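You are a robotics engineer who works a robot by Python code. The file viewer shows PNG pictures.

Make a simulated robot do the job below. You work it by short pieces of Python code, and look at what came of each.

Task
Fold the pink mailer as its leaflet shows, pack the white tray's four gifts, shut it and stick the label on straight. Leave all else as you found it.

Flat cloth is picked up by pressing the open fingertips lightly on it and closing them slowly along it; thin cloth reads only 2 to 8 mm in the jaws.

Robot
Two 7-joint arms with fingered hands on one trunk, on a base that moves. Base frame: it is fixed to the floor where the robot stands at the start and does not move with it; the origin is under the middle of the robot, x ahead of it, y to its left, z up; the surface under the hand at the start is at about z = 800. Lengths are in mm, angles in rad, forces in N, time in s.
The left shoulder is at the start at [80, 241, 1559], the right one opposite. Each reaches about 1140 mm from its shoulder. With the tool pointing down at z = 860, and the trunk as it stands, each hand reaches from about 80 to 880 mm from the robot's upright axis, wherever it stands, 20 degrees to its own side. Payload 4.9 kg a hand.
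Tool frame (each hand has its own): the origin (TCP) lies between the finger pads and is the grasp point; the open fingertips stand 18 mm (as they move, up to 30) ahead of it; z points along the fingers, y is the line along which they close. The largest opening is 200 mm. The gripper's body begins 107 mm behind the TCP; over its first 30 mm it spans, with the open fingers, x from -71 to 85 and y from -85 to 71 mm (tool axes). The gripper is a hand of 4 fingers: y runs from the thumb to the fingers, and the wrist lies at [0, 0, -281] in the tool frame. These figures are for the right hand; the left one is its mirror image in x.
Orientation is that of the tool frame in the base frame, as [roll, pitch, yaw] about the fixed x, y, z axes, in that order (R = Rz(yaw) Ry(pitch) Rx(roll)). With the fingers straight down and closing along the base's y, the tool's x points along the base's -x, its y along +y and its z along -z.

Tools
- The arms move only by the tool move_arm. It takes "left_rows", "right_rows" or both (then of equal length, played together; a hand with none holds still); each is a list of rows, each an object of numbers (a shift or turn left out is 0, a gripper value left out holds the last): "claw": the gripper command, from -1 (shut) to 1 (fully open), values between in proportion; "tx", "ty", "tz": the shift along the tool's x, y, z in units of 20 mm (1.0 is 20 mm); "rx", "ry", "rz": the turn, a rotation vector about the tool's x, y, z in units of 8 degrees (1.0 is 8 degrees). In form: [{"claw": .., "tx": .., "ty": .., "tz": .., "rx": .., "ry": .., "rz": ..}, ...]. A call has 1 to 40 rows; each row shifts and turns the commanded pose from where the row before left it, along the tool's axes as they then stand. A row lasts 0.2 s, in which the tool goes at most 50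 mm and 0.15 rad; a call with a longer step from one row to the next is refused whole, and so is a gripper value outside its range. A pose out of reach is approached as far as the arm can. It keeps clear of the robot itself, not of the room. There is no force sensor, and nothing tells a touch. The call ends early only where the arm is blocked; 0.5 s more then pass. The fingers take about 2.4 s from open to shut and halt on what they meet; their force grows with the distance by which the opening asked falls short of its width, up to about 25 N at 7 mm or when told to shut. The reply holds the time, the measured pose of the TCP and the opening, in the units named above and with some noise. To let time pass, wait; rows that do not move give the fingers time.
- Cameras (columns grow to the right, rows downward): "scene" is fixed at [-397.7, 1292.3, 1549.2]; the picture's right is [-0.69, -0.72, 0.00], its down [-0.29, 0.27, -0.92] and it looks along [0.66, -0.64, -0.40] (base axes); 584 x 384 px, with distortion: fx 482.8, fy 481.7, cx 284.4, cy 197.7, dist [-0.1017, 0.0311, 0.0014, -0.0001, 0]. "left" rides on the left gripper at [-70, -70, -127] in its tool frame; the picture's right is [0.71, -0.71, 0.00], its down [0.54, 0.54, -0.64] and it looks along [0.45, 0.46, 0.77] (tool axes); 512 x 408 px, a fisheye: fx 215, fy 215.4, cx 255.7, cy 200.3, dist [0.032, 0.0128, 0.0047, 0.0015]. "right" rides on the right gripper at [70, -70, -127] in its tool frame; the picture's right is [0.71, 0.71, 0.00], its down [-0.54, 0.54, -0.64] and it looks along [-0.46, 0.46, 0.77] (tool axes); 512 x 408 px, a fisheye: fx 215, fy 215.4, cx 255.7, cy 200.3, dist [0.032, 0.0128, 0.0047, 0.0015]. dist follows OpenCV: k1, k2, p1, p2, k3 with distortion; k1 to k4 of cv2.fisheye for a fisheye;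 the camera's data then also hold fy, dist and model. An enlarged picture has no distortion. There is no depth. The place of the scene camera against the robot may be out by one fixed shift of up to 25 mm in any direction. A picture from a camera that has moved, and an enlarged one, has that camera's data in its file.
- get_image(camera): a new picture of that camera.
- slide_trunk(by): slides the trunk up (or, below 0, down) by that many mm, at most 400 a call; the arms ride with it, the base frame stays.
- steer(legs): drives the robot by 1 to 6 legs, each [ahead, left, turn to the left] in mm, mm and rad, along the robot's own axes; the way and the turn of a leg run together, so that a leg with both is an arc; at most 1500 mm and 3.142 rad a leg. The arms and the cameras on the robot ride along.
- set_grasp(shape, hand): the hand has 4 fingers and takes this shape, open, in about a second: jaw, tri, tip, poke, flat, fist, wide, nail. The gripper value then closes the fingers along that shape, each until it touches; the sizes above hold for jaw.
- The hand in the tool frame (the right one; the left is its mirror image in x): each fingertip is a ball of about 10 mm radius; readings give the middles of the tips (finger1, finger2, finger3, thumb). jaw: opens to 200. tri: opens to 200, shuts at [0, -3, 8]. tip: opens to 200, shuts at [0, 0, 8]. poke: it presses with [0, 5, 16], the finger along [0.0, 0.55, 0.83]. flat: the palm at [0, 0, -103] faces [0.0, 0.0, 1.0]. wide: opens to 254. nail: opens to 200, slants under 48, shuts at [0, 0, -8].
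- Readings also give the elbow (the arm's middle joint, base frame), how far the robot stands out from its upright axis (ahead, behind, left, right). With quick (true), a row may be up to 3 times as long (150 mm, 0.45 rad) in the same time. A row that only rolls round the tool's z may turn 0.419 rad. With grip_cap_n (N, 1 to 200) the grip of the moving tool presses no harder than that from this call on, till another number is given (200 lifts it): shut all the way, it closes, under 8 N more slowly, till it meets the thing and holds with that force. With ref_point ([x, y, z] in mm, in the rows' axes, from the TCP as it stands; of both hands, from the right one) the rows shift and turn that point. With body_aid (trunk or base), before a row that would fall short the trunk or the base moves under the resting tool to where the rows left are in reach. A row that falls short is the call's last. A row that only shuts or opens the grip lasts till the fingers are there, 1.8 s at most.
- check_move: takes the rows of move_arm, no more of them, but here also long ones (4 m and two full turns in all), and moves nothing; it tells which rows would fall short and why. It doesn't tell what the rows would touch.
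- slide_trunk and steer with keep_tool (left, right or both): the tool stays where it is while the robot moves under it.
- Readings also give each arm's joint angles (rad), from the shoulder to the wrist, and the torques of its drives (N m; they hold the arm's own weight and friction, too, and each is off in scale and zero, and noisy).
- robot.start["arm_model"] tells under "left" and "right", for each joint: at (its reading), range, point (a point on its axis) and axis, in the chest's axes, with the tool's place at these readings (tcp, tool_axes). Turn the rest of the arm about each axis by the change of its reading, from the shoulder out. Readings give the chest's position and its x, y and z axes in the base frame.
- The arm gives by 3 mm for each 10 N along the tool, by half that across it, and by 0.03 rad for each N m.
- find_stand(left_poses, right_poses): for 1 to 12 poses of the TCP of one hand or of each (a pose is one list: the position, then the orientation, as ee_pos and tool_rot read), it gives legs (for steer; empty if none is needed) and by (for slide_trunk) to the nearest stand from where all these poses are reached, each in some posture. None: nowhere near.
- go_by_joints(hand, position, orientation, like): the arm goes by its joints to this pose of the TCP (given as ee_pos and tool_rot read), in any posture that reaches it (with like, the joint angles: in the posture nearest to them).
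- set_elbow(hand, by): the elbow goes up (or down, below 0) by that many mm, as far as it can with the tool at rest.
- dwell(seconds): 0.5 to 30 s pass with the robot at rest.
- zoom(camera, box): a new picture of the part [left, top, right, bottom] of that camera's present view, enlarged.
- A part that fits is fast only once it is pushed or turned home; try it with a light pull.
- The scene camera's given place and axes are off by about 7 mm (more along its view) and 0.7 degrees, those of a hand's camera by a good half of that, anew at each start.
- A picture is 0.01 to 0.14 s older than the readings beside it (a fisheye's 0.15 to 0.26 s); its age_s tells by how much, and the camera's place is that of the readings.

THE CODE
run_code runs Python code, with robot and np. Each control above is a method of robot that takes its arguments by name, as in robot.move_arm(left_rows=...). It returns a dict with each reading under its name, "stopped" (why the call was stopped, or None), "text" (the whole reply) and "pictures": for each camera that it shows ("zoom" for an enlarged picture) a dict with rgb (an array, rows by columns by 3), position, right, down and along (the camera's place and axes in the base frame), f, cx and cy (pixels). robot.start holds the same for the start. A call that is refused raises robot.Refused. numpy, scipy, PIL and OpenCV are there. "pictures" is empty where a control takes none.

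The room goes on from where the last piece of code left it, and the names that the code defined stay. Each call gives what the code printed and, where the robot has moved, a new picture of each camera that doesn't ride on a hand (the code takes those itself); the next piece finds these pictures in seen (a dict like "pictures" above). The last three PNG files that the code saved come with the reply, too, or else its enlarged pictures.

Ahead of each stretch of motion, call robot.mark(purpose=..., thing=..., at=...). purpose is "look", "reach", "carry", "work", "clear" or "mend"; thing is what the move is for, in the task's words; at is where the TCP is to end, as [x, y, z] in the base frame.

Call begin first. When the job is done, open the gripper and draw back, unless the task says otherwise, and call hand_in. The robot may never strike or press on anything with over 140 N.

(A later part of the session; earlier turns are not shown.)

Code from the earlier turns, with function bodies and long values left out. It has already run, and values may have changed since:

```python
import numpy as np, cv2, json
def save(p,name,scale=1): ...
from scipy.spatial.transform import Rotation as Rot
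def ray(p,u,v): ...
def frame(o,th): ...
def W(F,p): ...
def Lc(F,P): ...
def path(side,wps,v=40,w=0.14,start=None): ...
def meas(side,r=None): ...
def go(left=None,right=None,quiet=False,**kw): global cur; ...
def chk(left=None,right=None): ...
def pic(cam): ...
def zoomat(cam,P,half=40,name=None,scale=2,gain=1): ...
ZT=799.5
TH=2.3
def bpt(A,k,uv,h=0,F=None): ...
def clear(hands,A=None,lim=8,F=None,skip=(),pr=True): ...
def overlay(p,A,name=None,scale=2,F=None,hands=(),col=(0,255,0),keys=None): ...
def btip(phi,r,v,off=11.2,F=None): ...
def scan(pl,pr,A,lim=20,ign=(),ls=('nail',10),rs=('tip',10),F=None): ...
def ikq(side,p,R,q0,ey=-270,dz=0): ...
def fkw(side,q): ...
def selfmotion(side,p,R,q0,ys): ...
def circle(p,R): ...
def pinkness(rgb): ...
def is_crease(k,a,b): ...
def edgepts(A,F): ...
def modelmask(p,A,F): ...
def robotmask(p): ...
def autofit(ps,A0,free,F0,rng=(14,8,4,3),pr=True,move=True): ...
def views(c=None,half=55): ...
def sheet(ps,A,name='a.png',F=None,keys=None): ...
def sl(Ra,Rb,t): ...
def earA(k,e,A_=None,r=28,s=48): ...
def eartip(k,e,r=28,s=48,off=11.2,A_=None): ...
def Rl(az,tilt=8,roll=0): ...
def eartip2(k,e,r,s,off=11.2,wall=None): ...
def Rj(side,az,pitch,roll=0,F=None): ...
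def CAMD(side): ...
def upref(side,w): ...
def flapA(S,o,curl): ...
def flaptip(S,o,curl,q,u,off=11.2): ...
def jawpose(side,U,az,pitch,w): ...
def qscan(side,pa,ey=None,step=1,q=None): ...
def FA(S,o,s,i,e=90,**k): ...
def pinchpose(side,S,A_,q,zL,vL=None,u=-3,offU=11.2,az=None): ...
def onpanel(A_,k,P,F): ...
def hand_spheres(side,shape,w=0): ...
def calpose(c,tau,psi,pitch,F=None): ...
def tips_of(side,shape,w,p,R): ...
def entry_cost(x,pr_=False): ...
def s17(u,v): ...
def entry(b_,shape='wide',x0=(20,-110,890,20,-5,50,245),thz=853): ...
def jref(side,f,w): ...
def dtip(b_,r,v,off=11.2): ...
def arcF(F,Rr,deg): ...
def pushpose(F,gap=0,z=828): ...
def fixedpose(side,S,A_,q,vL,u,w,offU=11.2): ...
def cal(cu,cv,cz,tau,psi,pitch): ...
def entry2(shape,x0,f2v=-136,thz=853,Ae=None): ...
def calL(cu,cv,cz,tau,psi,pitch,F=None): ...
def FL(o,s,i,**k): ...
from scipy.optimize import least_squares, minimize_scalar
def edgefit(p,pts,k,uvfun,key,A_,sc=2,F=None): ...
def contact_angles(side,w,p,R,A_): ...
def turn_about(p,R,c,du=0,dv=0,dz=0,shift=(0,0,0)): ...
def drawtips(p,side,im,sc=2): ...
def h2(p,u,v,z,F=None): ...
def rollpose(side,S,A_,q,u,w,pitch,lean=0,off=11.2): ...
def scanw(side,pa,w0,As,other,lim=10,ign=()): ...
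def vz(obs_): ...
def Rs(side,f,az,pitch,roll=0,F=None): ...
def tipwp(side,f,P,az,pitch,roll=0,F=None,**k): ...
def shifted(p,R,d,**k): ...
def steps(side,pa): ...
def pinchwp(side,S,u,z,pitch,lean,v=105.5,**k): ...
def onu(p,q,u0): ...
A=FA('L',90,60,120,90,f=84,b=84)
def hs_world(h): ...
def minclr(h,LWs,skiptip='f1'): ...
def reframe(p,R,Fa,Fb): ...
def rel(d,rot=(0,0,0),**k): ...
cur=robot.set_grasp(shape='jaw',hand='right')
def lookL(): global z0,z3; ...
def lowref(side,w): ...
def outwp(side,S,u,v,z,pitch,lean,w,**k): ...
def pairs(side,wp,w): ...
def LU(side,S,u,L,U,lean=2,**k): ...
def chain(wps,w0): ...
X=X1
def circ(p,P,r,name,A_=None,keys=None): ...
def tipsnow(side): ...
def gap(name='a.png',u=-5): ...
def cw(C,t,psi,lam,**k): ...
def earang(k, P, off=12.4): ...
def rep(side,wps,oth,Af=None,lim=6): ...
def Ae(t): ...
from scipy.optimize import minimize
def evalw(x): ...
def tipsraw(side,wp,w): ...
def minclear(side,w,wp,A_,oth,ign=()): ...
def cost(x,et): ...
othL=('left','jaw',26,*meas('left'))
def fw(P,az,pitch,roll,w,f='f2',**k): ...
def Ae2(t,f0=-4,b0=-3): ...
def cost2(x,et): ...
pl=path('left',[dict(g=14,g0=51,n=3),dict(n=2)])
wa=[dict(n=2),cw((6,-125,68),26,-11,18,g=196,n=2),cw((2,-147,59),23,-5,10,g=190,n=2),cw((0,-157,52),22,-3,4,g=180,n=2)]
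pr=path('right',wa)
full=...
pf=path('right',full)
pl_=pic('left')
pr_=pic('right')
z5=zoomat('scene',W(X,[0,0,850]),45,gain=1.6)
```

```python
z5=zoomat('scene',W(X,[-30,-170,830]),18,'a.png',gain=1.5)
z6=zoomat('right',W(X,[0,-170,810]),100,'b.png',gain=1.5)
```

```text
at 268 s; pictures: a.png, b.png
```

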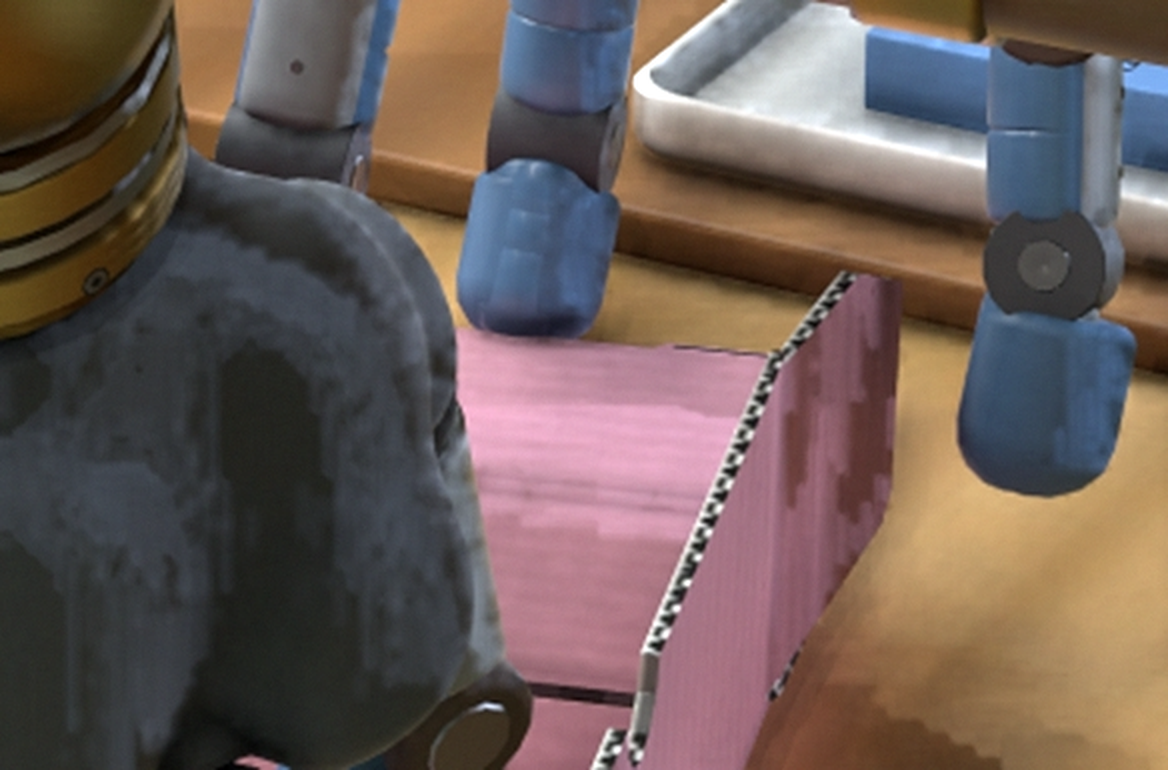

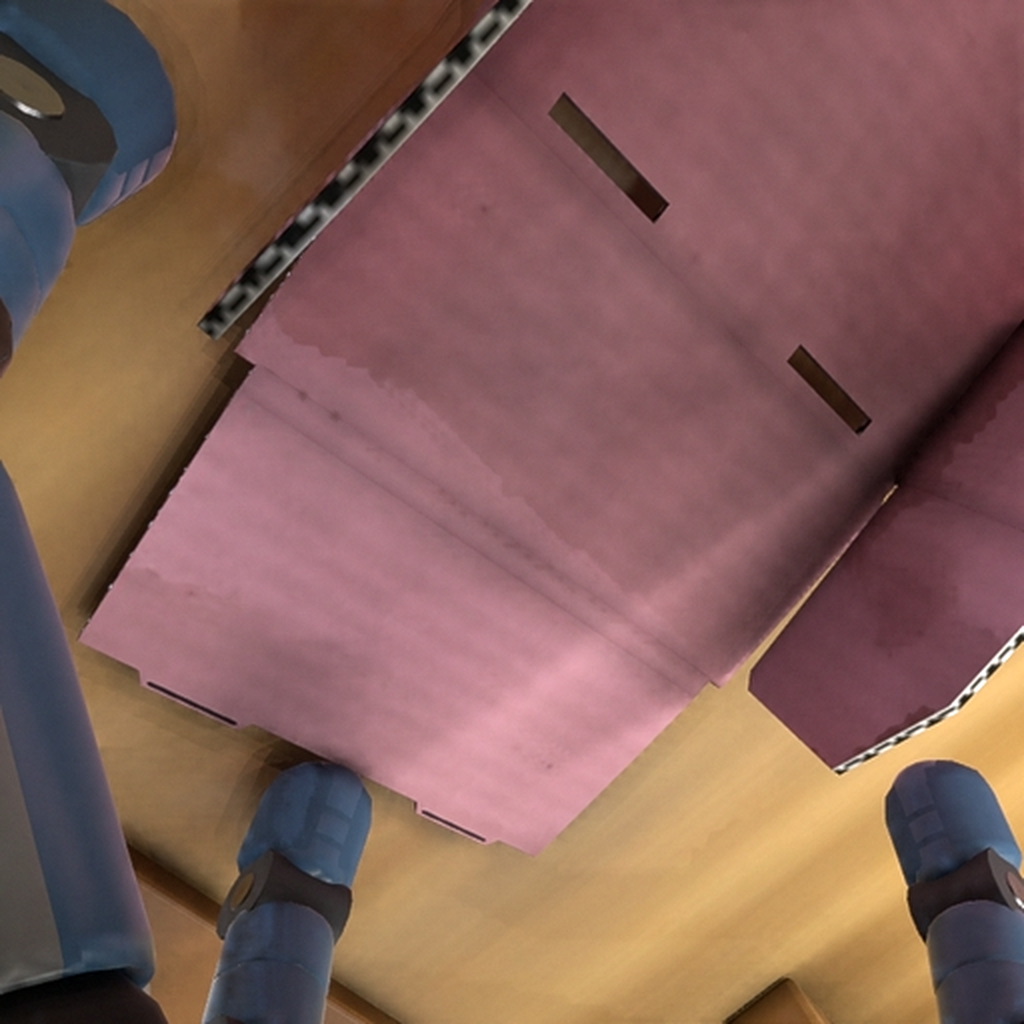

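```python
def tilted(F,deg,lift=0):
    c=W(F,[0,109.85,ZT]); Q=Rot.from_rotvec(-F['R'][:,0]*np.radians(deg)).as_matrix()
    return dict(o=Q@(F['o']-c)+c+[0,0,lift],R=Q@F['R'],th=F['th'])
def fitt(obs,A0,free,F0,t0=0,sc=2,camoff=None):
    def mk(x):
        A_=dict(A0); A_.update({k:x[7+i] for i,k in enumerate(free)})
        F=frame(F0['o']+F0['R']@np.array([x[0],x[1],0]),F0['th']+np.radians(x[2])); return A_,F,tilted(F,x[3])
    def f(x):
        A_,F,Fs=mk(x); r=[]
        for p,(u,v),k,uv in obs:
            P=bpt(A_,k,uv[:2],uv[2] if len(uv)>2 else TH/2,Fs); c=p['position']+(F0['R']@x[4:7] if camoff is not None and any(p is q for q in camoff) else 0)
            r+=list(np.cross(ray(p,(u+.5)/sc-.5,(v+.5)/sc-.5),P-c))
        return np.r_[r,x[:3]*0.02,(x[3]-t0)*.02,x[4:7]*0.25,(x[7:]-[A0.get(k,0) for k in free])*0.03]
    s=least_squares(f,np.r_[0,0,0,t0,0,0,0,[A0.get(k,0) for k in free]]); A_,F,Fs=mk(s.x)
    print('shift',s.x[:3].round(1),'tilt',s.x[3].round(1),'cam',s.x[4:7].round(1),{k:round(float(A_[k]),1) for k in free},'res',np.linalg.norm(s.fun[:3*len(obs)].reshape(-1,3),axis=1).round(1))
    return A_,F,Fs
z7=zoomat('scene',W(X,[-5,104,830]),24,'a.png',gain=1.5)
obs=[(z6,(564,93),'base',(-47.5,-100.2)),(z6,(670,204),'base',(-22.5,-100.2)),(z6,(801,345),'base',(22.5,-100.2)),(z6,(872,422),'base',(47.5,-100.2)),
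 (z6,(236,351),'oR',(-68,-172)),(z6,(720,687),'oR',(68,-172)),(z6,(79,636),'iR',(-60.5,-239.3)),(z6,(534,856),'iR',(60.5,-239.3)),(z6,(207,331),'eFR',(-111,-167.5,0)),(z6,(836,770),'eBR',(111,-167.5,0)),
 (z5,(848,274),'eFR',(-124.5,-143,0)),(z5,(900,283),'eFR',(-111,-167.5,-1)),(z5,(772,360),'f',(-129.5,-106,0)),(z5,(673,346),'iR',(-24,-241.5))]
A1,F1,Ft=fitt(obs,dict(A,oR=-2),['oR','eFR','eBR','f','b'],X,2,camoff=[z6])
overlay(z7,A1,'a.png',F=Ft); overlay(z5,A1,'b.png',F=Ft)
```

```text
shift [-2.   0.2 -0.8] tilt 2.8 cam [-0.4  1.7  0.8] {'oR': -5.3, 'eFR': -7.3, 'eBR': -9.2, 'f': 89.8, 'b': 103.6} res [1.2 1.4 1.3 0.9 1.  0.3 0.4 0.1 0.3 0.2 0.3 0.4 1.  0.3]
at 268 s; pictures: a.png, b.png
```

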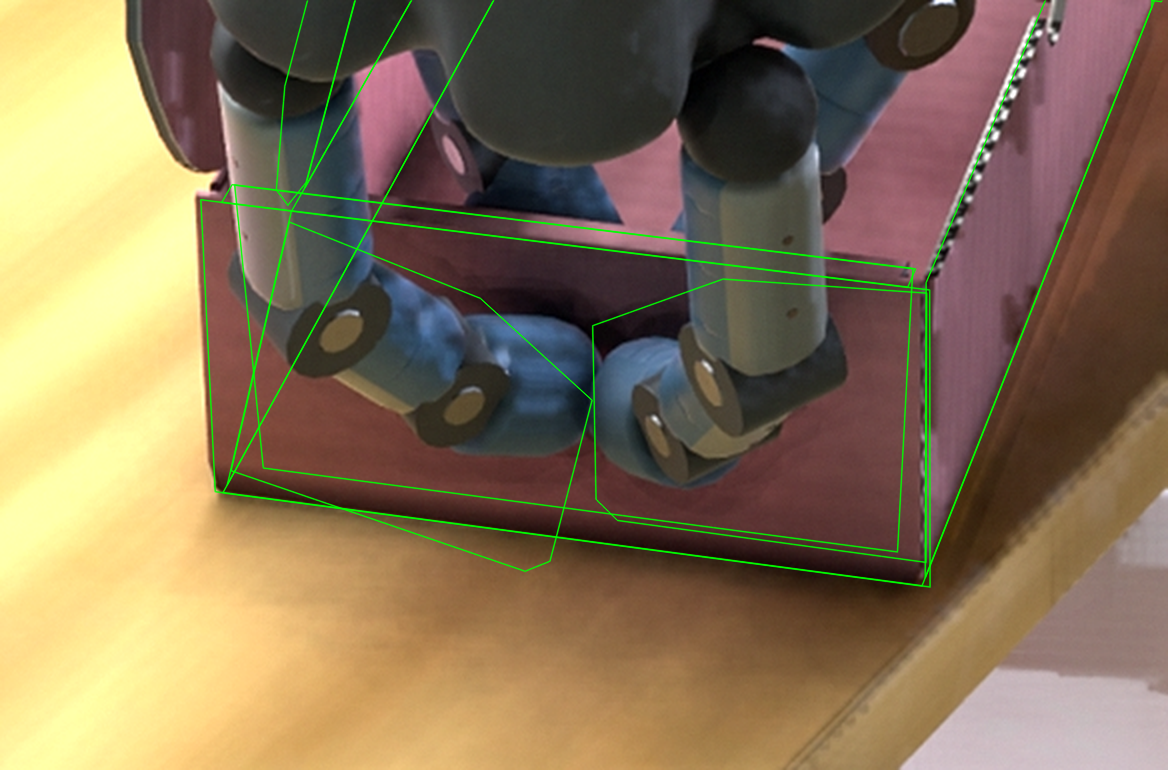

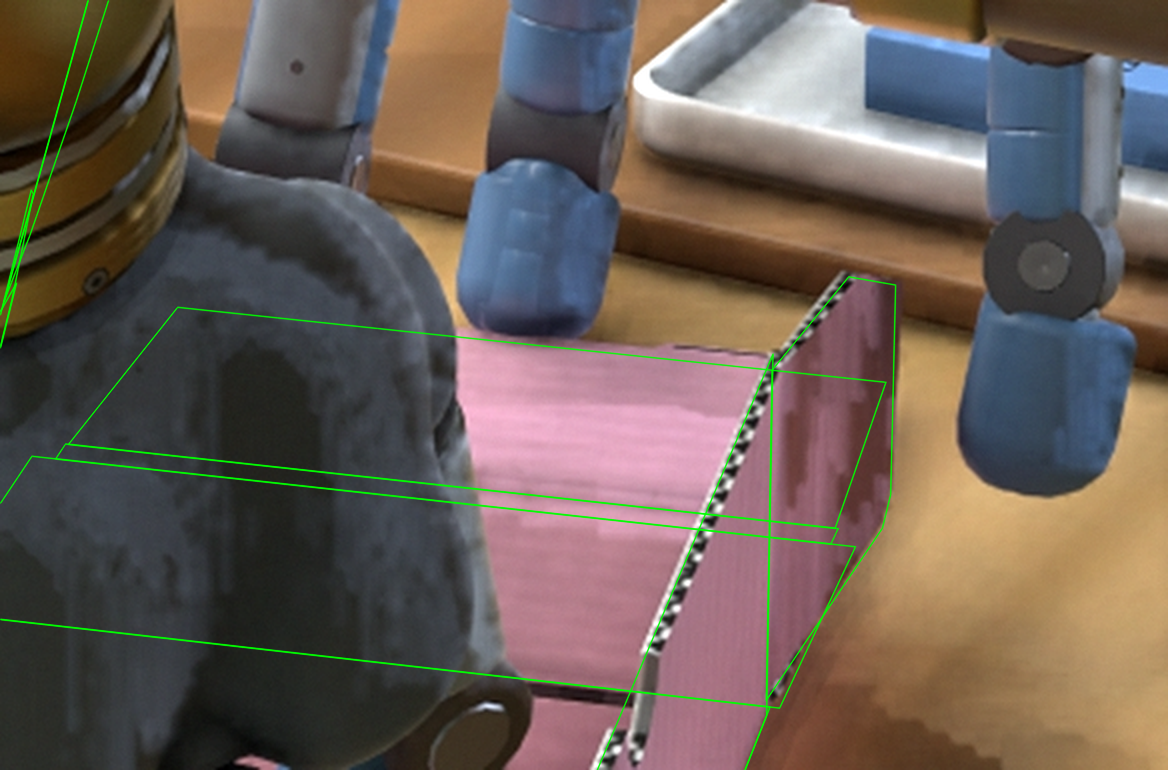

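```python
Xf=F1; X=Ft; A.update(oR=-5,eFR=-6,eBR=-4,f=89.5,b=89.5)
full=chain([cw((0,-157,45),26,-3,1,g=130,n=4),cw((1,-151,45),35,-4,-2,g=85,n=3),cw((2,-140,44),45,-5,-5,g=56,n=2),cw((3,-120,44),50,-7,-8,g=52,n=2),
   fw((36,-110,38),89,35,-24,54,n=2),fw((33,-95,37),89,30,-12,60,n=2),fw((31,-80,37),88,27,-5,66,n=2),fw((30.2,-65.7,37.2),88,25.8,-4.7,66,n=2)],180)
pf=path('right',full); print(steps('right',pf)); chk(None,pf)
robot.mark(purpose='work',thing='pink mailer: fold both right ears in',at=[float(x) for x in pf[-1][0]])
go(None,pf[:11],grip_cap_n=10)
print((Lc(X,tipsnow('right'))-[0,0,ZT]).round(1))
pr_=pic('right'); overlay(pr_,dict(A,eFR=90,eBR=78),'b.png',F=X)
z5=zoomat('scene',W(X,[0,-60,850]),36,gain=1.6); overlay(z5,dict(A,eFR=90,eBR=78),'c.png',F=X)
```

```text
[(2, np.float64(0.8)), (2, np.float64(0.8)), (2, np.float64(0.8)), (2, np.float64(0.8)), (2, np.float64(3.2)), (2, np.float64(3.2)), (2, np.float64(3.2)), (5, np.float64(5.3)), (5, np.float64(5.3)), (10, np.float64(3.2)), (10, np.float64(3.2)), (9, np.float64(6.0)), (9, np.float64(6.0)), (10, np.float64(6.5)), (10, np.float64(6.5)), (9, np.float64(4.1)), (9, np.float64(4.1)), (7, np.float64(0.6)), (7, np.float64(0.6))]
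every row is in reach
right fingertips at the last pose, as now bent (base frame): [[588.0, 379.0, 931.0], [627.0, 330.0, 816.0], [516.0, 259.0, 804.0], [473.0, 309.0, 924.0]]
t 270.5 stopped: None
left B [-89.5 119.7 850.2] err [ 1.4  2.  -0.8] [-0.  -0.6 -0. ] w 27.7 tips [[-15.3, -0.3, 2.5], [2.1, 16.9, 4.8], [16.4, 1.9, 6.3], [-0.8, -15.5, 3.5]] 
    q [1.232, -0.26, -1.03, 1.789, 0.145, -1.604, 0.84] tq [-3.75, -6.01, -5.01, 11.63, 2.45, -0.47, 0.5] elbow [-533.  127. 1116.]
right B [ -17.2 -107.3  861.8] err [ 2.  -4.5  1.7] [-0.1 -0.7  0.4] w 116.2 tips [[69.1, 1.0, 8.5], [-0.1, 59.6, 7.0], [-66.0, 4.5, 6.6], [0.3, -70.0, 8.2]] 
    q [-0.04, 0.283, 0.19, 1.185, 0.716, -1.777, -0.185] tq [-3.61, 18.14, -1.8, 9.77, 0.87, -0.29, 0.52] elbow [-371. -253. 1143.]
[[  17.1  -77.4   96.4]
 [  63.2 -127.9   35.9]
 [  -3.8 -161.4   -5.8]
 [ -64.7 -112.4   53.7]]
at 271 s; pictures: scene, b.png, c.png
```

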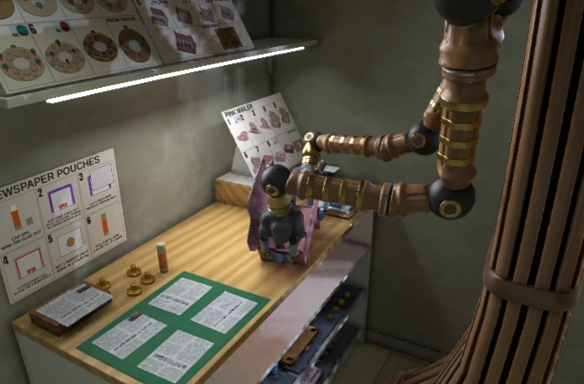

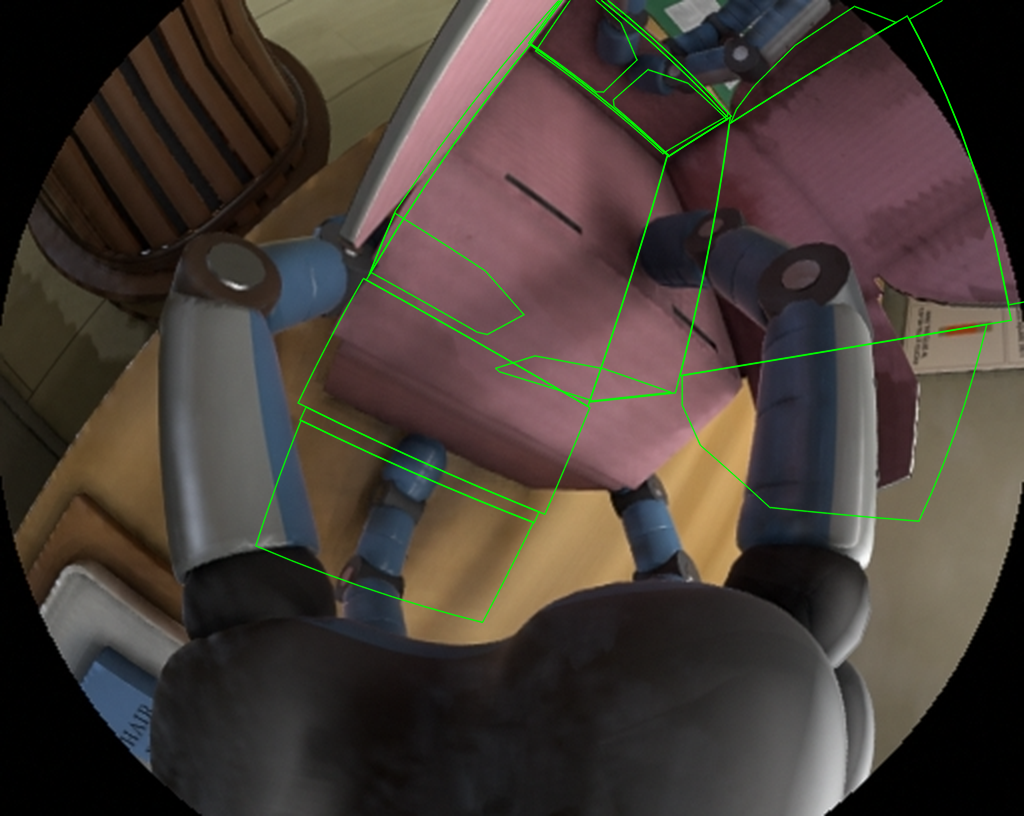

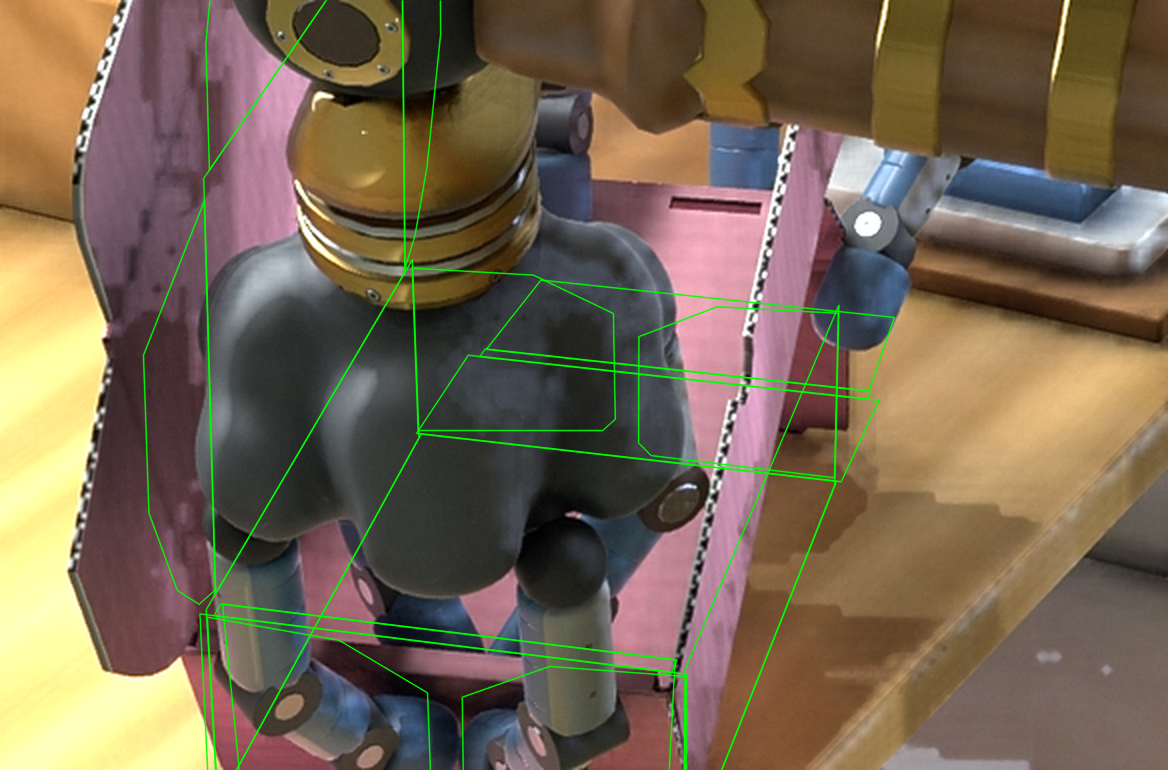

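```python
print(cur['text'][:50])
z5=zoomat('scene',W(Xf,[0,0,880]),60,'a.png',gain=1.6)
pl_=pic('left'); save(pl_,'b.png',2)
z6=zoomat('right',W(Xf,[0,-110,860]),150,'c.png',gain=1.5)
print((Lc(Xf,tipsnow('right'))-[0,0,ZT]).round(1)); print((Lc(Xf,tipsnow('left'))-[0,0,ZT]).round(1))
```

```text
time: 270.5
left_ee_pos: [465.6, 452.0, 850.2]
lef
[[  17.1  -72.4  105.5]
 [  63.2 -125.9   47.5]
 [  -3.8 -161.4    7.5]
 [ -64.7 -109.5   64.5]]
[[  2.7  97.4  52.5]
 [  2.6 118.5  42.5]
 [-17.6 117.8  40.5]
 [-18.9  96.4  51.5]]
at 271 s; pictures: scene, a.png, b.png, c.png
```

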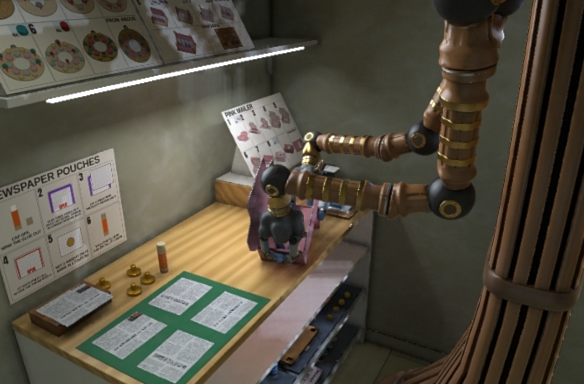

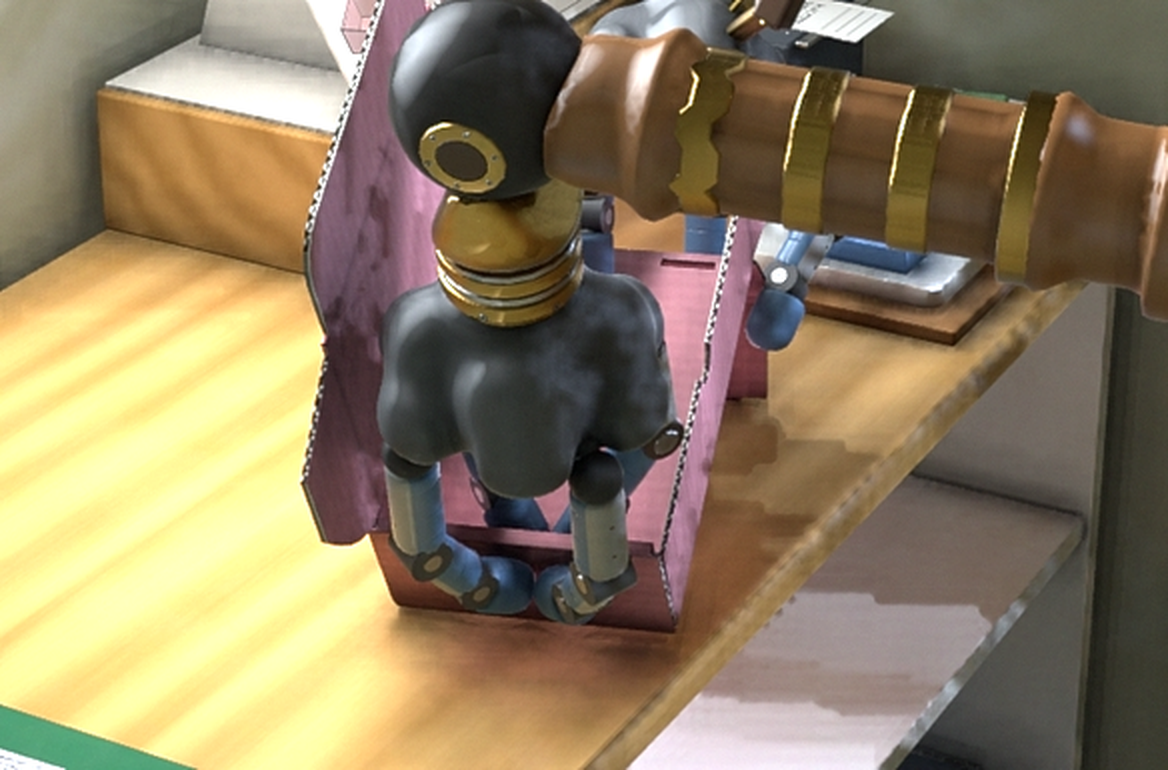

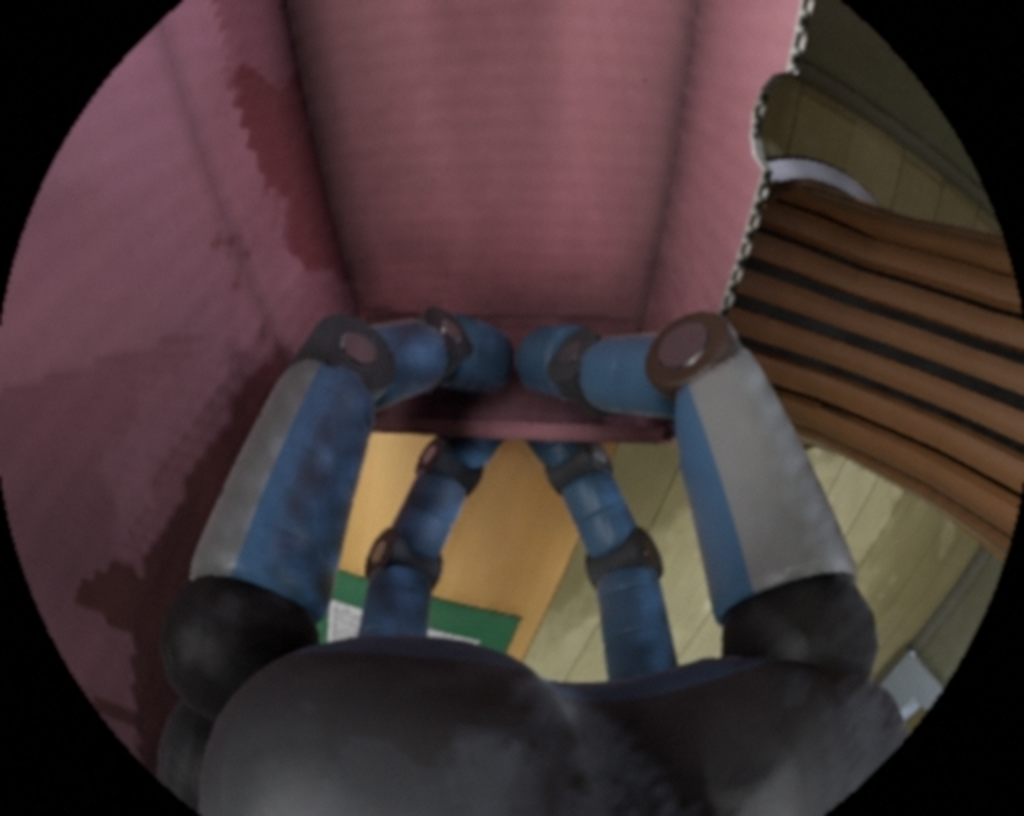

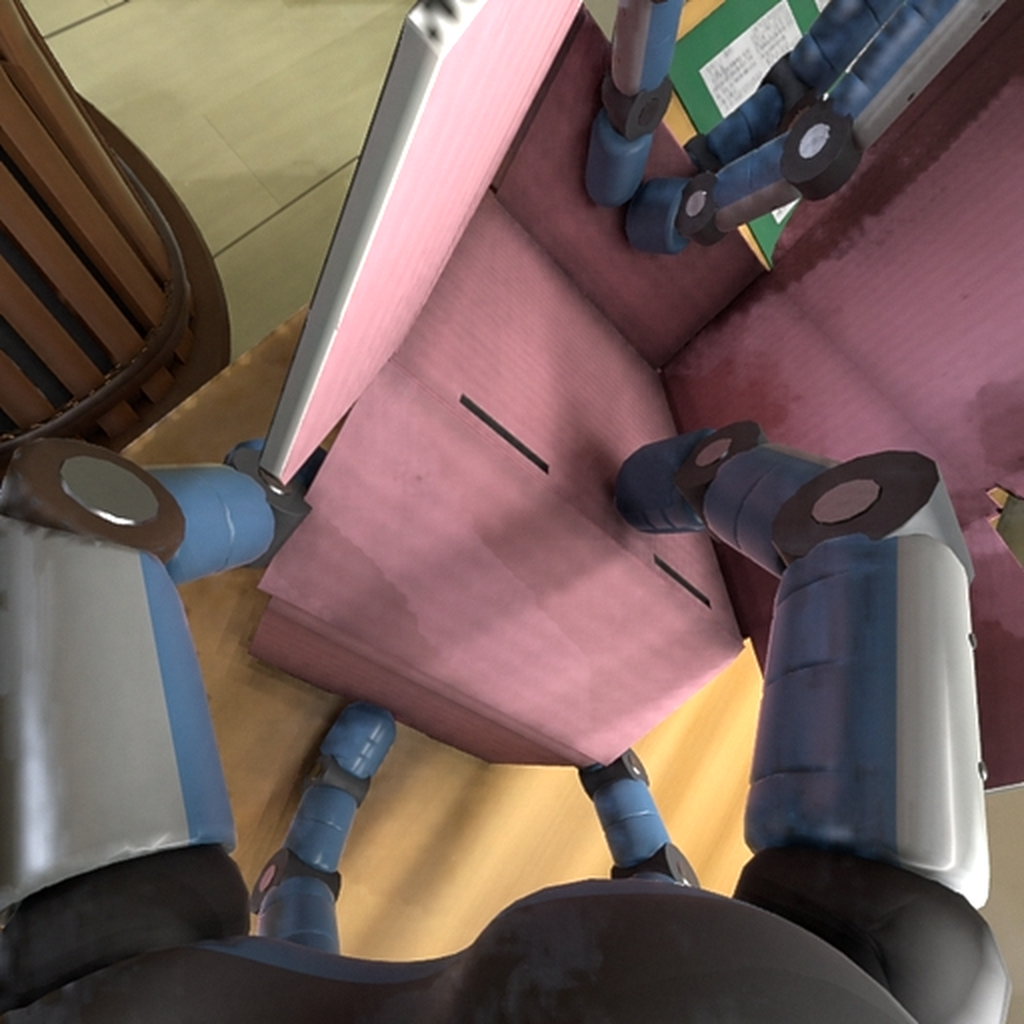

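```python
def fitf(obs,A0,free,F0,x0=(0,0,0,0,0,0),sc=2,camoff=None):
    """full pose: shift u,v; turn; tilt about left bottom edge; lift; pitch about v"""
    def mk(x):
        A_=dict(A0); A_.update({k:x[9+i] for i,k in enumerate(free)})
        F=frame(F0['o']+F0['R']@np.array([x[0],x[1],0]),F0['th']+np.radians(x[2])); Fs=tilted(F,x[3],x[4])
        c=W(Fs,[0,109.85,ZT]); Q=Rot.from_rotvec(F['R'][:,1]*np.radians(x[5])).as_matrix()
        return A_,F,dict(o=Q@(Fs['o']-c)+c,R=Q@Fs['R'],th=F['th'])
    def f(x):
        A_,F,Fs=mk(x); r=[]
        for p,(u,v),k,uv in obs:
            P=bpt(A_,k,uv[:2],uv[2] if len(uv)>2 else TH/2,Fs); c=p['position']+(F0['R']@x[6:9] if camoff is not None and any(p is q for q in camoff) else 0)
            r+=list(np.cross(ray(p,(u+.5)/sc-.5,(v+.5)/sc-.5),P-c))
        return np.r_[r,(x[:6]-x0)*[.02,.02,.02,.02,.1,.1],x[6:9]*0.4,(x[9:]-[A0.get(k,0) for k in free])*0.03]
    s=least_squares(f,np.r_[x0,0,0,0,[A0.get(k,0) for k in free]]); A_,F,Fs=mk(s.x)
    print('shift',s.x[:3].round(1),'tilt,lift,pitch',s.x[3:6].round(1),'cam',s.x[6:9].round(1),{k:round(float(A_[k]),1) for k in free},'res',np.linalg.norm(s.fun[:3*len(obs)].reshape(-1,3),axis=1).round(1))
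    return A_,F,Fs
obs=[(z6,(746,640),'base',(66.5,-108.7)),(z6,(661,371),'base',(65.3,101.2)),(z6,(493,192),'base',(-65.3,101.2)),(z6,(461,398),'base',(-47.5,-102)),(z6,(548,470),'base',(-22.5,-102)),(z6,(655,557),'base',(22.5,-102)),(z6,(709,604),'base',(47.5,-102)),
 (z6,(258,587),'oR',(-68,-172)),(z6,(611,765),'oR',(68,-172)),(z6,(248,651),'iR',(-60.5,-239.3)),(z6,(490,763),'iR',(60.5,-239.3)),(z6,(425,25),'eFR',(-111,-167.5,0)),
 (z5,(678,630),'base',(-68,108.7,0)),(z5,(398,603),'base',(68,108.7,0)),(z5,(662,556),'oL',(-68,172,-1)),(z5,(372,533),'oL',(68,172,-1)),(z5,(767,398),'iR',(-60.5,-239.3,0))]
A1,F1,Ft=fitf(obs,dict(A,oR=-50,sR=-25,iR=-25),['oR','sR','iR','eFR'],Xf,(0,0,0,22,0,0),camoff=[z6])
overlay(z5,A1,'a.png',F=Ft); overlay(z6,A1,'b.png',F=Ft)
for k,uv in [('base',(0,109)),('base',(0,-108.7)),('oR',(0,-172)),('iR',(0,-242.3))]: print(k,(Lc(Xf,bpt(A1,k,uv,0,Ft))-[0,0,ZT]).round(1))
```

```text
shift [ -0.3 -18.2   0.1] tilt,lift,pitch [28.4  3.7  2. ] cam [-1.  -1.3 -0.7] {'oR': -69.3, 'sR': -27.2, 'iR': -11.4, 'eFR': -5.5} res [1.3 1.6 2.8 1.4 1.4 0.8 1.2 0.5 1.2 0.9 0.9 0.8 0.9 0.4 0.9 1.4 0.7]
base [-0.4 91.5  5.1]
base [   3.6 -100.   108.6]
oR [   2.2 -147.9   67.1]
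iR [  -0.2 -161.8   -1.6]
at 271 s; pictures: a.png, b.png
```

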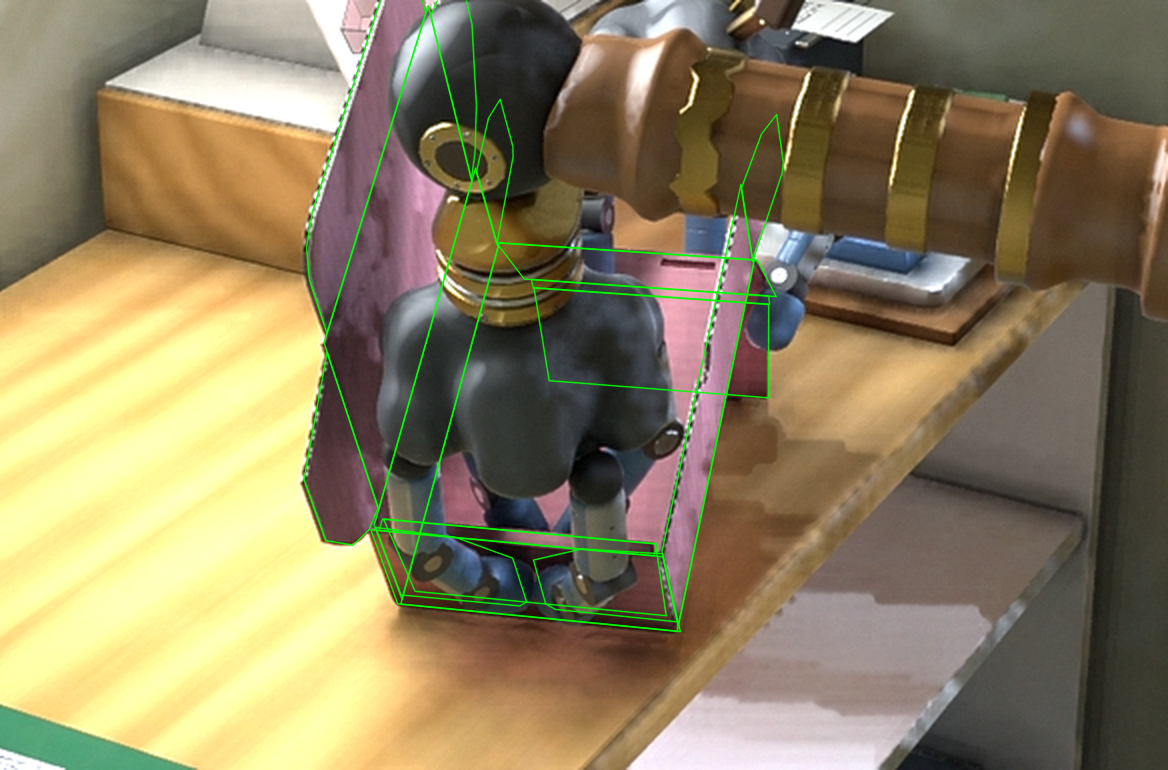

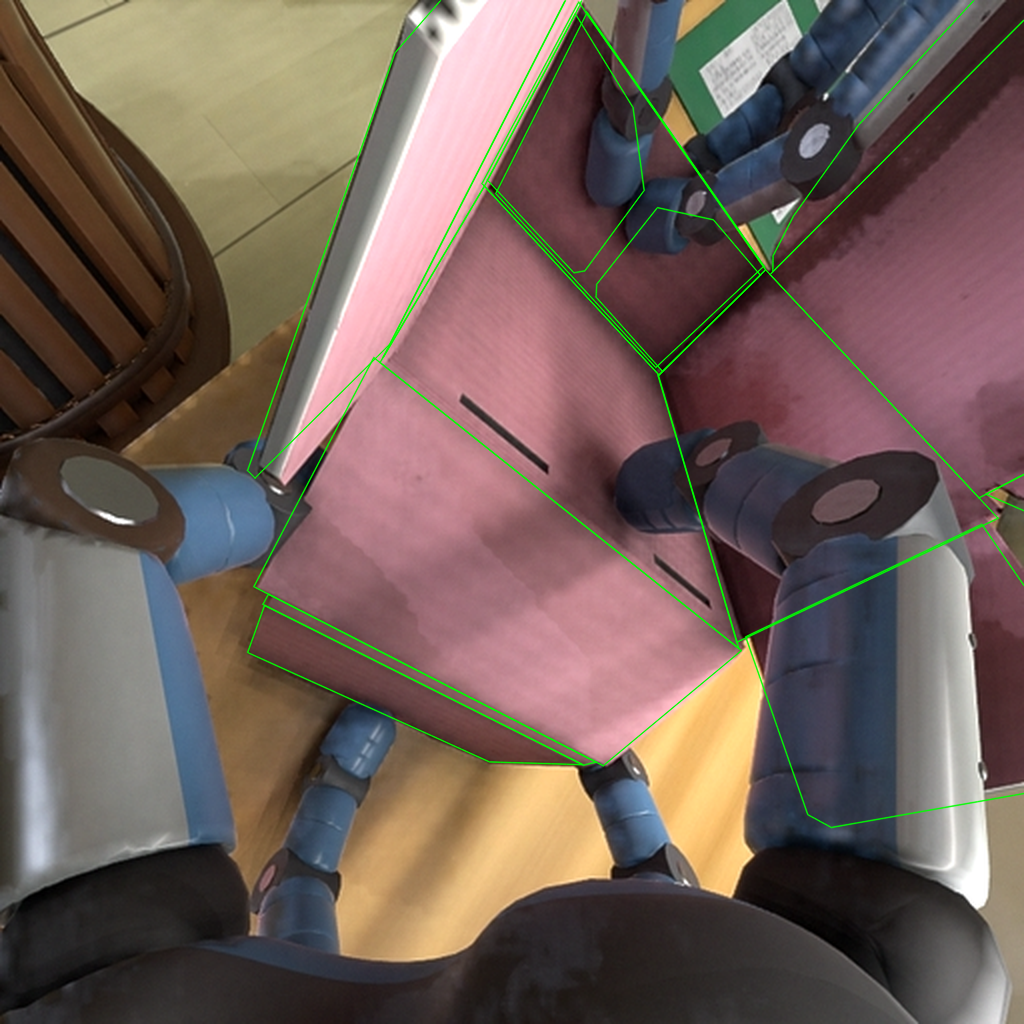

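```python
A.update(A1); Xt=Ft; X=Xf
wa=chain([cw((3,-121,56+8),49,-6,-7,g=140,n=2),cw((2,-125,78),47,-5,-6,g=160,n=2),cw((2,-126,106),42,-3,-4,g=180,n=2),cw((2,-125,138),35,-2,-2,g=186,n=2),cw((3,-123,167),30,-1,0,g=186,n=2)],125)
wa[0]['g0']=140
for wp in wa: print(round(wp['g']),pairs('right',wp,wp['g']))
pr=path('right',wa); print(steps('right',pr))
othL=('left','jaw',26,*meas('left'))
X=Xt
for i,(p_,R_,g) in enumerate(pr):
    o=clear([('right','jaw',(g+1)*100,p_,R_),othL],dict(A,oR=[-69,-69,-66,-62,-58,-54,-48,-42,-36,-33][i],sR=[-27,-27,-22,-18,-15,-12,-10,-9,-9,-9][i],iR=0 if i>2 else -11),lim=8,pr=False); print(i,[x for x in o if not x[1].startswith('l:')][:5])
chk(None,pr); print(set(hand_spheres('right','jaw',50)[1]))
```

```text
140 {'f1': [15.8, -69.6, 123.9], 'f2': [82.0, -129.3, 54.3], 'f3': [-9.8, -172.4, 4.1], 'th': [-76.0, -112.7, 73.7]}
160 {'f1': [14.2, -64.5, 143.5], 'f2': [91.2, -132.8, 68.6], 'f3': [-10.2, -185.5, 12.5], 'th': [-87.2, -117.2, 87.4]}
180 {'f1': [10.6, -52.0, 172.8], 'f2': [101.6, -131.2, 99.0], 'f3': [-6.6, -200.0, 39.2], 'th': [-97.6, -120.8, 113.0]}
186 {'f1': [7.0, -40.8, 197.0], 'f2': [104.9, -128.6, 134.4], 'f3': [-3.0, -209.2, 79.0], 'th': [-100.9, -121.4, 141.6]}
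186 {'f1': [4.6, -33.8, 218.5], 'f2': [106.0, -124.8, 167.0], 'f3': [1.4, -212.2, 115.5], 'th': [-100.0, -121.2, 167.0]}
[(5, np.float64(1.1)), (5, np.float64(1.1)), (7, np.float64(1.3)), (7, np.float64(1.3)), (14, np.float64(2.9)), (14, np.float64(2.9)), (16, np.float64(3.7)), (16, np.float64(3.7)), (15, np.float64(2.7)), (15, np.float64(2.7))]
0 [(-9.5, 'r:f3.tip', 'table'), (-2.1, 'r:f3.tip', 'iR'), (5.4, 'r:th.mid', 'oR')]
1 [(-5.9, 'r:f3.tip', 'table'), (-1.1, 'r:f3.tip', 'iR'), (4.4, 'r:th.dist', 'oR')]
2 [(-5.8, 'r:f3.tip', 'iR'), (-1.8, 'r:f3.tip', 'table'), (8.0, 'r:f2.dist', 'oR')]
3 [(-8.4, 'r:f3.dist', 'iR'), (2.5, 'r:f3.tip', 'table')]
4 [(-10.4, 'r:f3.dist', 'iR')]
5 [(-9.5, 'r:f3.dist', 'iR')]
6 [(-9.4, 'r:f3.dist', 'iR')]
7 [(-6.6, 'r:f3.tip', 'iR')]
8 [(-0.5, 'r:f3.tip', 'iR')]
9 []
every row is in reach
right fingertips at the last pose, as now bent (base frame): [[567.0, 310.0, 1001.0], [648.0, 288.0, 967.0], [628.0, 211.0, 934.0], [536.0, 223.0, 966.0]]
{'f2.tip', 'f3.dist', 'f2.prox', 'f2.dist', 'palm', 'cam', 'f3.prox', 'th.tip', 'th.dist', 'f3.mid', 'wrist', 'f1.tip', 'th.prox', 'f1.dist', 'f1.prox', 'f3.tip', 'f2.mid', 'neck', 'f1.mid', 'th.mid'}
at 271 s; pictures: scene
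```

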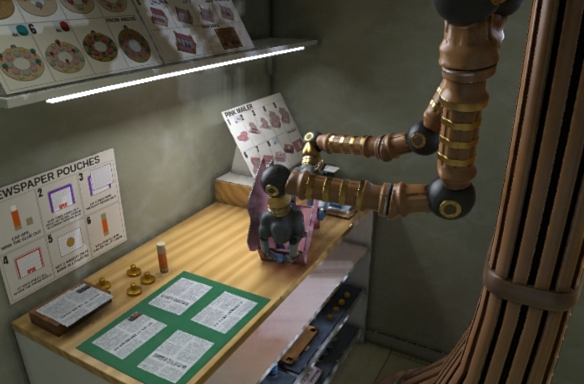

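```python
X=Xf
wa=chain([cw((3,-121,73),49,-6,-7,g=150,n=2),cw((2,-125,86),47,-5,-6,g=170,n=2),cw((2,-126,110),42,-3,-4,g=184,n=2),cw((2,-125,140),35,-2,-2,g=186,n=2),cw((3,-123,167),30,-1,0,g=186,n=2)],125)
pr=path('right',wa); X=Xt
robot.mark(purpose='mend',thing='pink mailer: let go of the right side flap, go to the ears',at=[float(x) for x in pr[-1][0]])
go(None,pr,grip_cap_n=200); A.update(oR=-33,sR=-9,iR=0)
print((Lc(X,tipsnow('right'))-[0,0,ZT]).round(1))
z5=zoomat('scene',W(Xf,[0,0,880]),60,gain=1.6); overlay(z5,A,'a.png',F=X)
z6=zoomat('right',W(X,[0,-130,810]),150,gain=1.5); overlay(z6,A,'b.png',F=X)
```

```text
t 273.1 stopped: None
left B [-88.4 119.1 850.7] err [ 2.6  1.3 -0.3] [-0.3 -0.5 -0.1] w 26.9 tips [[-15.8, -1.4, 3.2], [2.1, 16.9, 4.8], [16.2, 1.5, 4.9], [0.6, -16.2, 4.0]] 
    q [1.23, -0.262, -1.03, 1.789, 0.147, -1.604, 0.84] tq [-2.07, -4.81, -3.05, 11.84, 1.36, -0.01, 0.37] elbow [-531.  127. 1123.]
right B [ -17.7 -108.8  973.1] err [ 0.6 -2.6 -0.3] [-0.1  0.1  0.1] w 188.2 tips [[103.1, 0.0, 7.9], [-0.7, 103.3, 7.8], [-108.5, -0.7, 7.4], [-0.1, -103.0, 7.9]] 
    q [-0.093, 0.227, 0.091, 1.655, 0.531, -1.96, -0.054] tq [-0.39, 21.91, 0.07, 14.36, 1.09, -0.48, 0.16] elbow [-395. -245. 1132.]
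[[  -2.5 -103.5  128.9]
 [ 100.9 -160.8   44.1]
 [  -1.9 -214.3  -50.4]
 [-105.1 -154.1   38.3]]
at 273 s; pictures: scene, a.png, b.png
```

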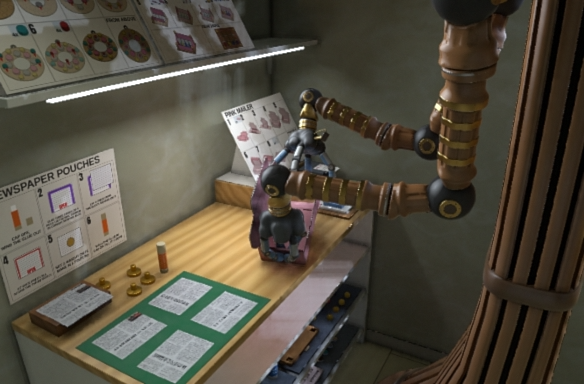

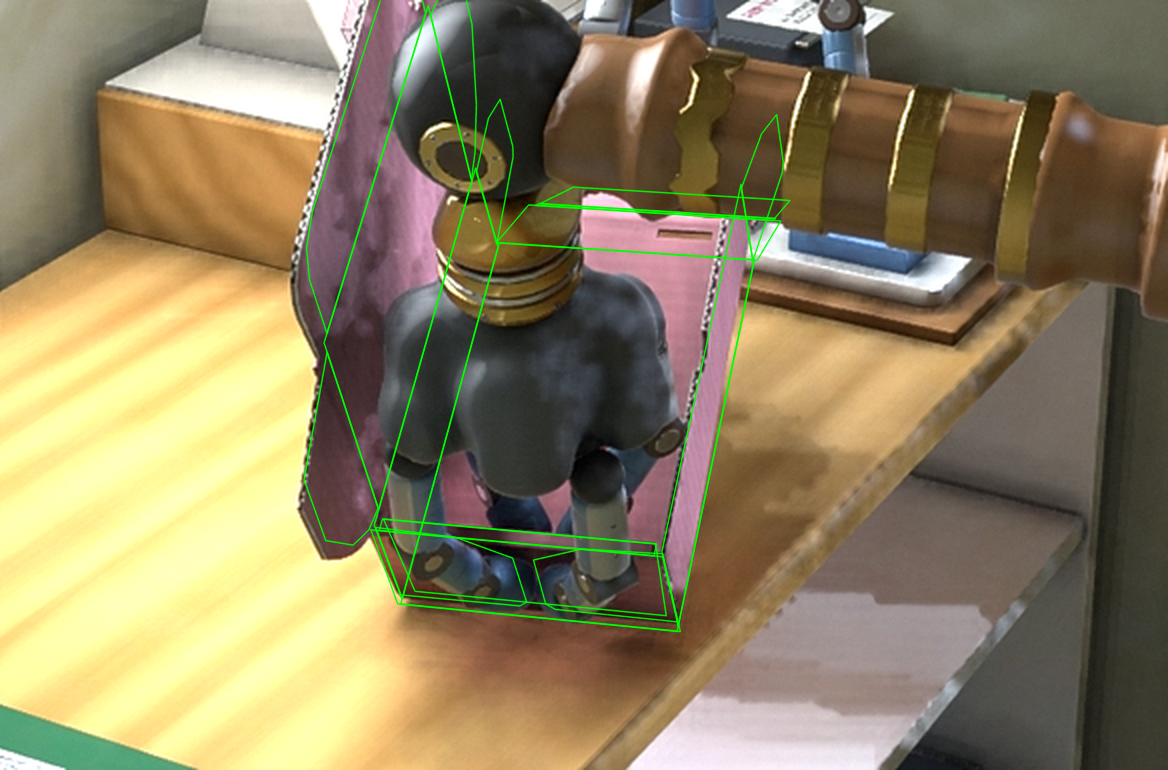

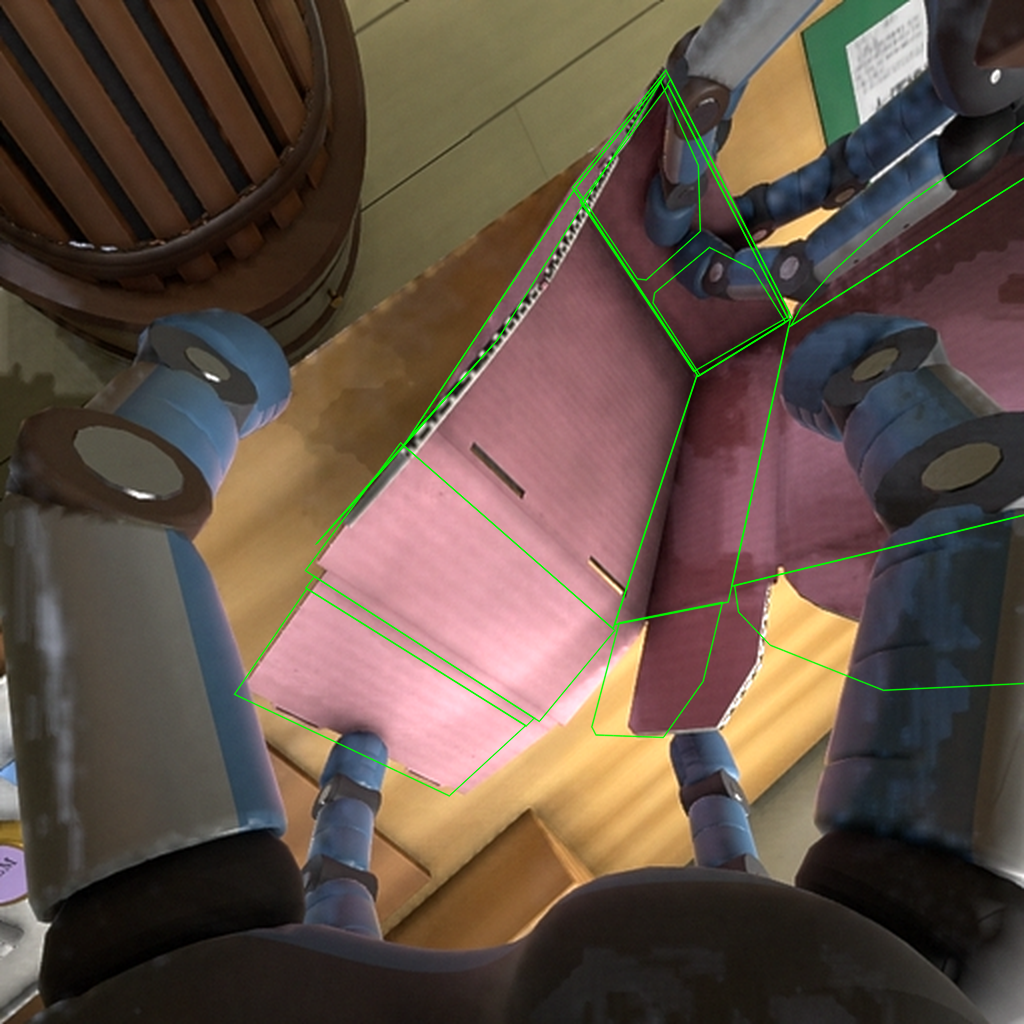

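```python
obs=[(z6,(472,445),'base',(-47.5,-102)),(z6,(524,496),'base',(-22.5,-102)),(z6,(591,558),'base',(22.5,-102)),(z6,(642,622),'base',(66.5,-108.7)),
 (z6,(318,566),'oR',(-68,-172)),(z6,(564,725),'oR',(68,-172)),(z6,(246,690),'iR',(-60.5,-239.3)),(z6,(466,793),'iR',(60.5,-239.3)),(z6,(719,729),'eBR',(111,-167.5,0)),(z6,(634,733),'eBR',(73.5,-167.5,0)),(z6,(778,570),'b',(127,-105.5,0)),
 (z6,(408,452),'eFR',(-111,-167.5,0)),(z6,(348,524),'eFR',(-73.5,-167.5,0)),
 (z5,(680,623),'base',(-68,108.7,0)),(z5,(405,595),'base',(68,108.7,0)),(z5,(662,560),'oL',(-68,172,-1)),(z5,(658,232),'base',(-22.5,-102)),(z5,(712,235),'base',(-47.5,-102))]
A1,F1,Ft=fitf(obs,A,['oR','sR','eFR','eBR','b','f'],Xf,(0,-18,0,32,5,2),camoff=[z6])
overlay(z5,A1,'a.png',F=Ft); overlay(z6,A1,'b.png',F=Ft)
for k,uv in [('base',(0,109)),('base',(0,-108.7)),('oR',(0,-172)),('iR',(0,-242.3))]: print(k,(Lc(Xf,bpt(A1,k,uv,0,Ft))-[0,0,ZT]).round(1))
print((Lc(Ft,tipsnow('right'))-[0,0,ZT]).round(1)); print((Lc(Ft,tipsnow('left'))-[0,0,ZT]).round(1))
```

```text
shift [ -0.3 -22.6   0.4] tilt,lift,pitch [34.1  5.5  2.3] cam [ 1.2 -1.4 -0. ] {'oR': -39.5, 'sR': -14.7, 'eFR': -3.5, 'eBR': -0.1, 'b': 92.5, 'f': 88.6} res [0.9 2.2 0.7 2.6 1.7 0.9 1.4 0.6 1.7 1.  4.1 1.  0.6 1.7 2.  0.9 1.1 1.4]
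base [-1.1 87.2  6.9]
base [  5.1 -93.  129. ]
oR [   5.3 -156.   123. ]
iR [   4.9 -222.    98.9]
[[  -3.3 -110.6  107.9]
 [  99.8 -159.9   17.8]
 [  -3.2 -197.4  -75.5]
 [-106.1 -151.1   12.7]]
[[  2.3  88.8  42.7]
 [  1.5 112.9  48.1]
 [-17.4 113.2  47.4]
 [-20.4  91.3  40.9]]
at 273 s; pictures: scene, a.png, b.png
```

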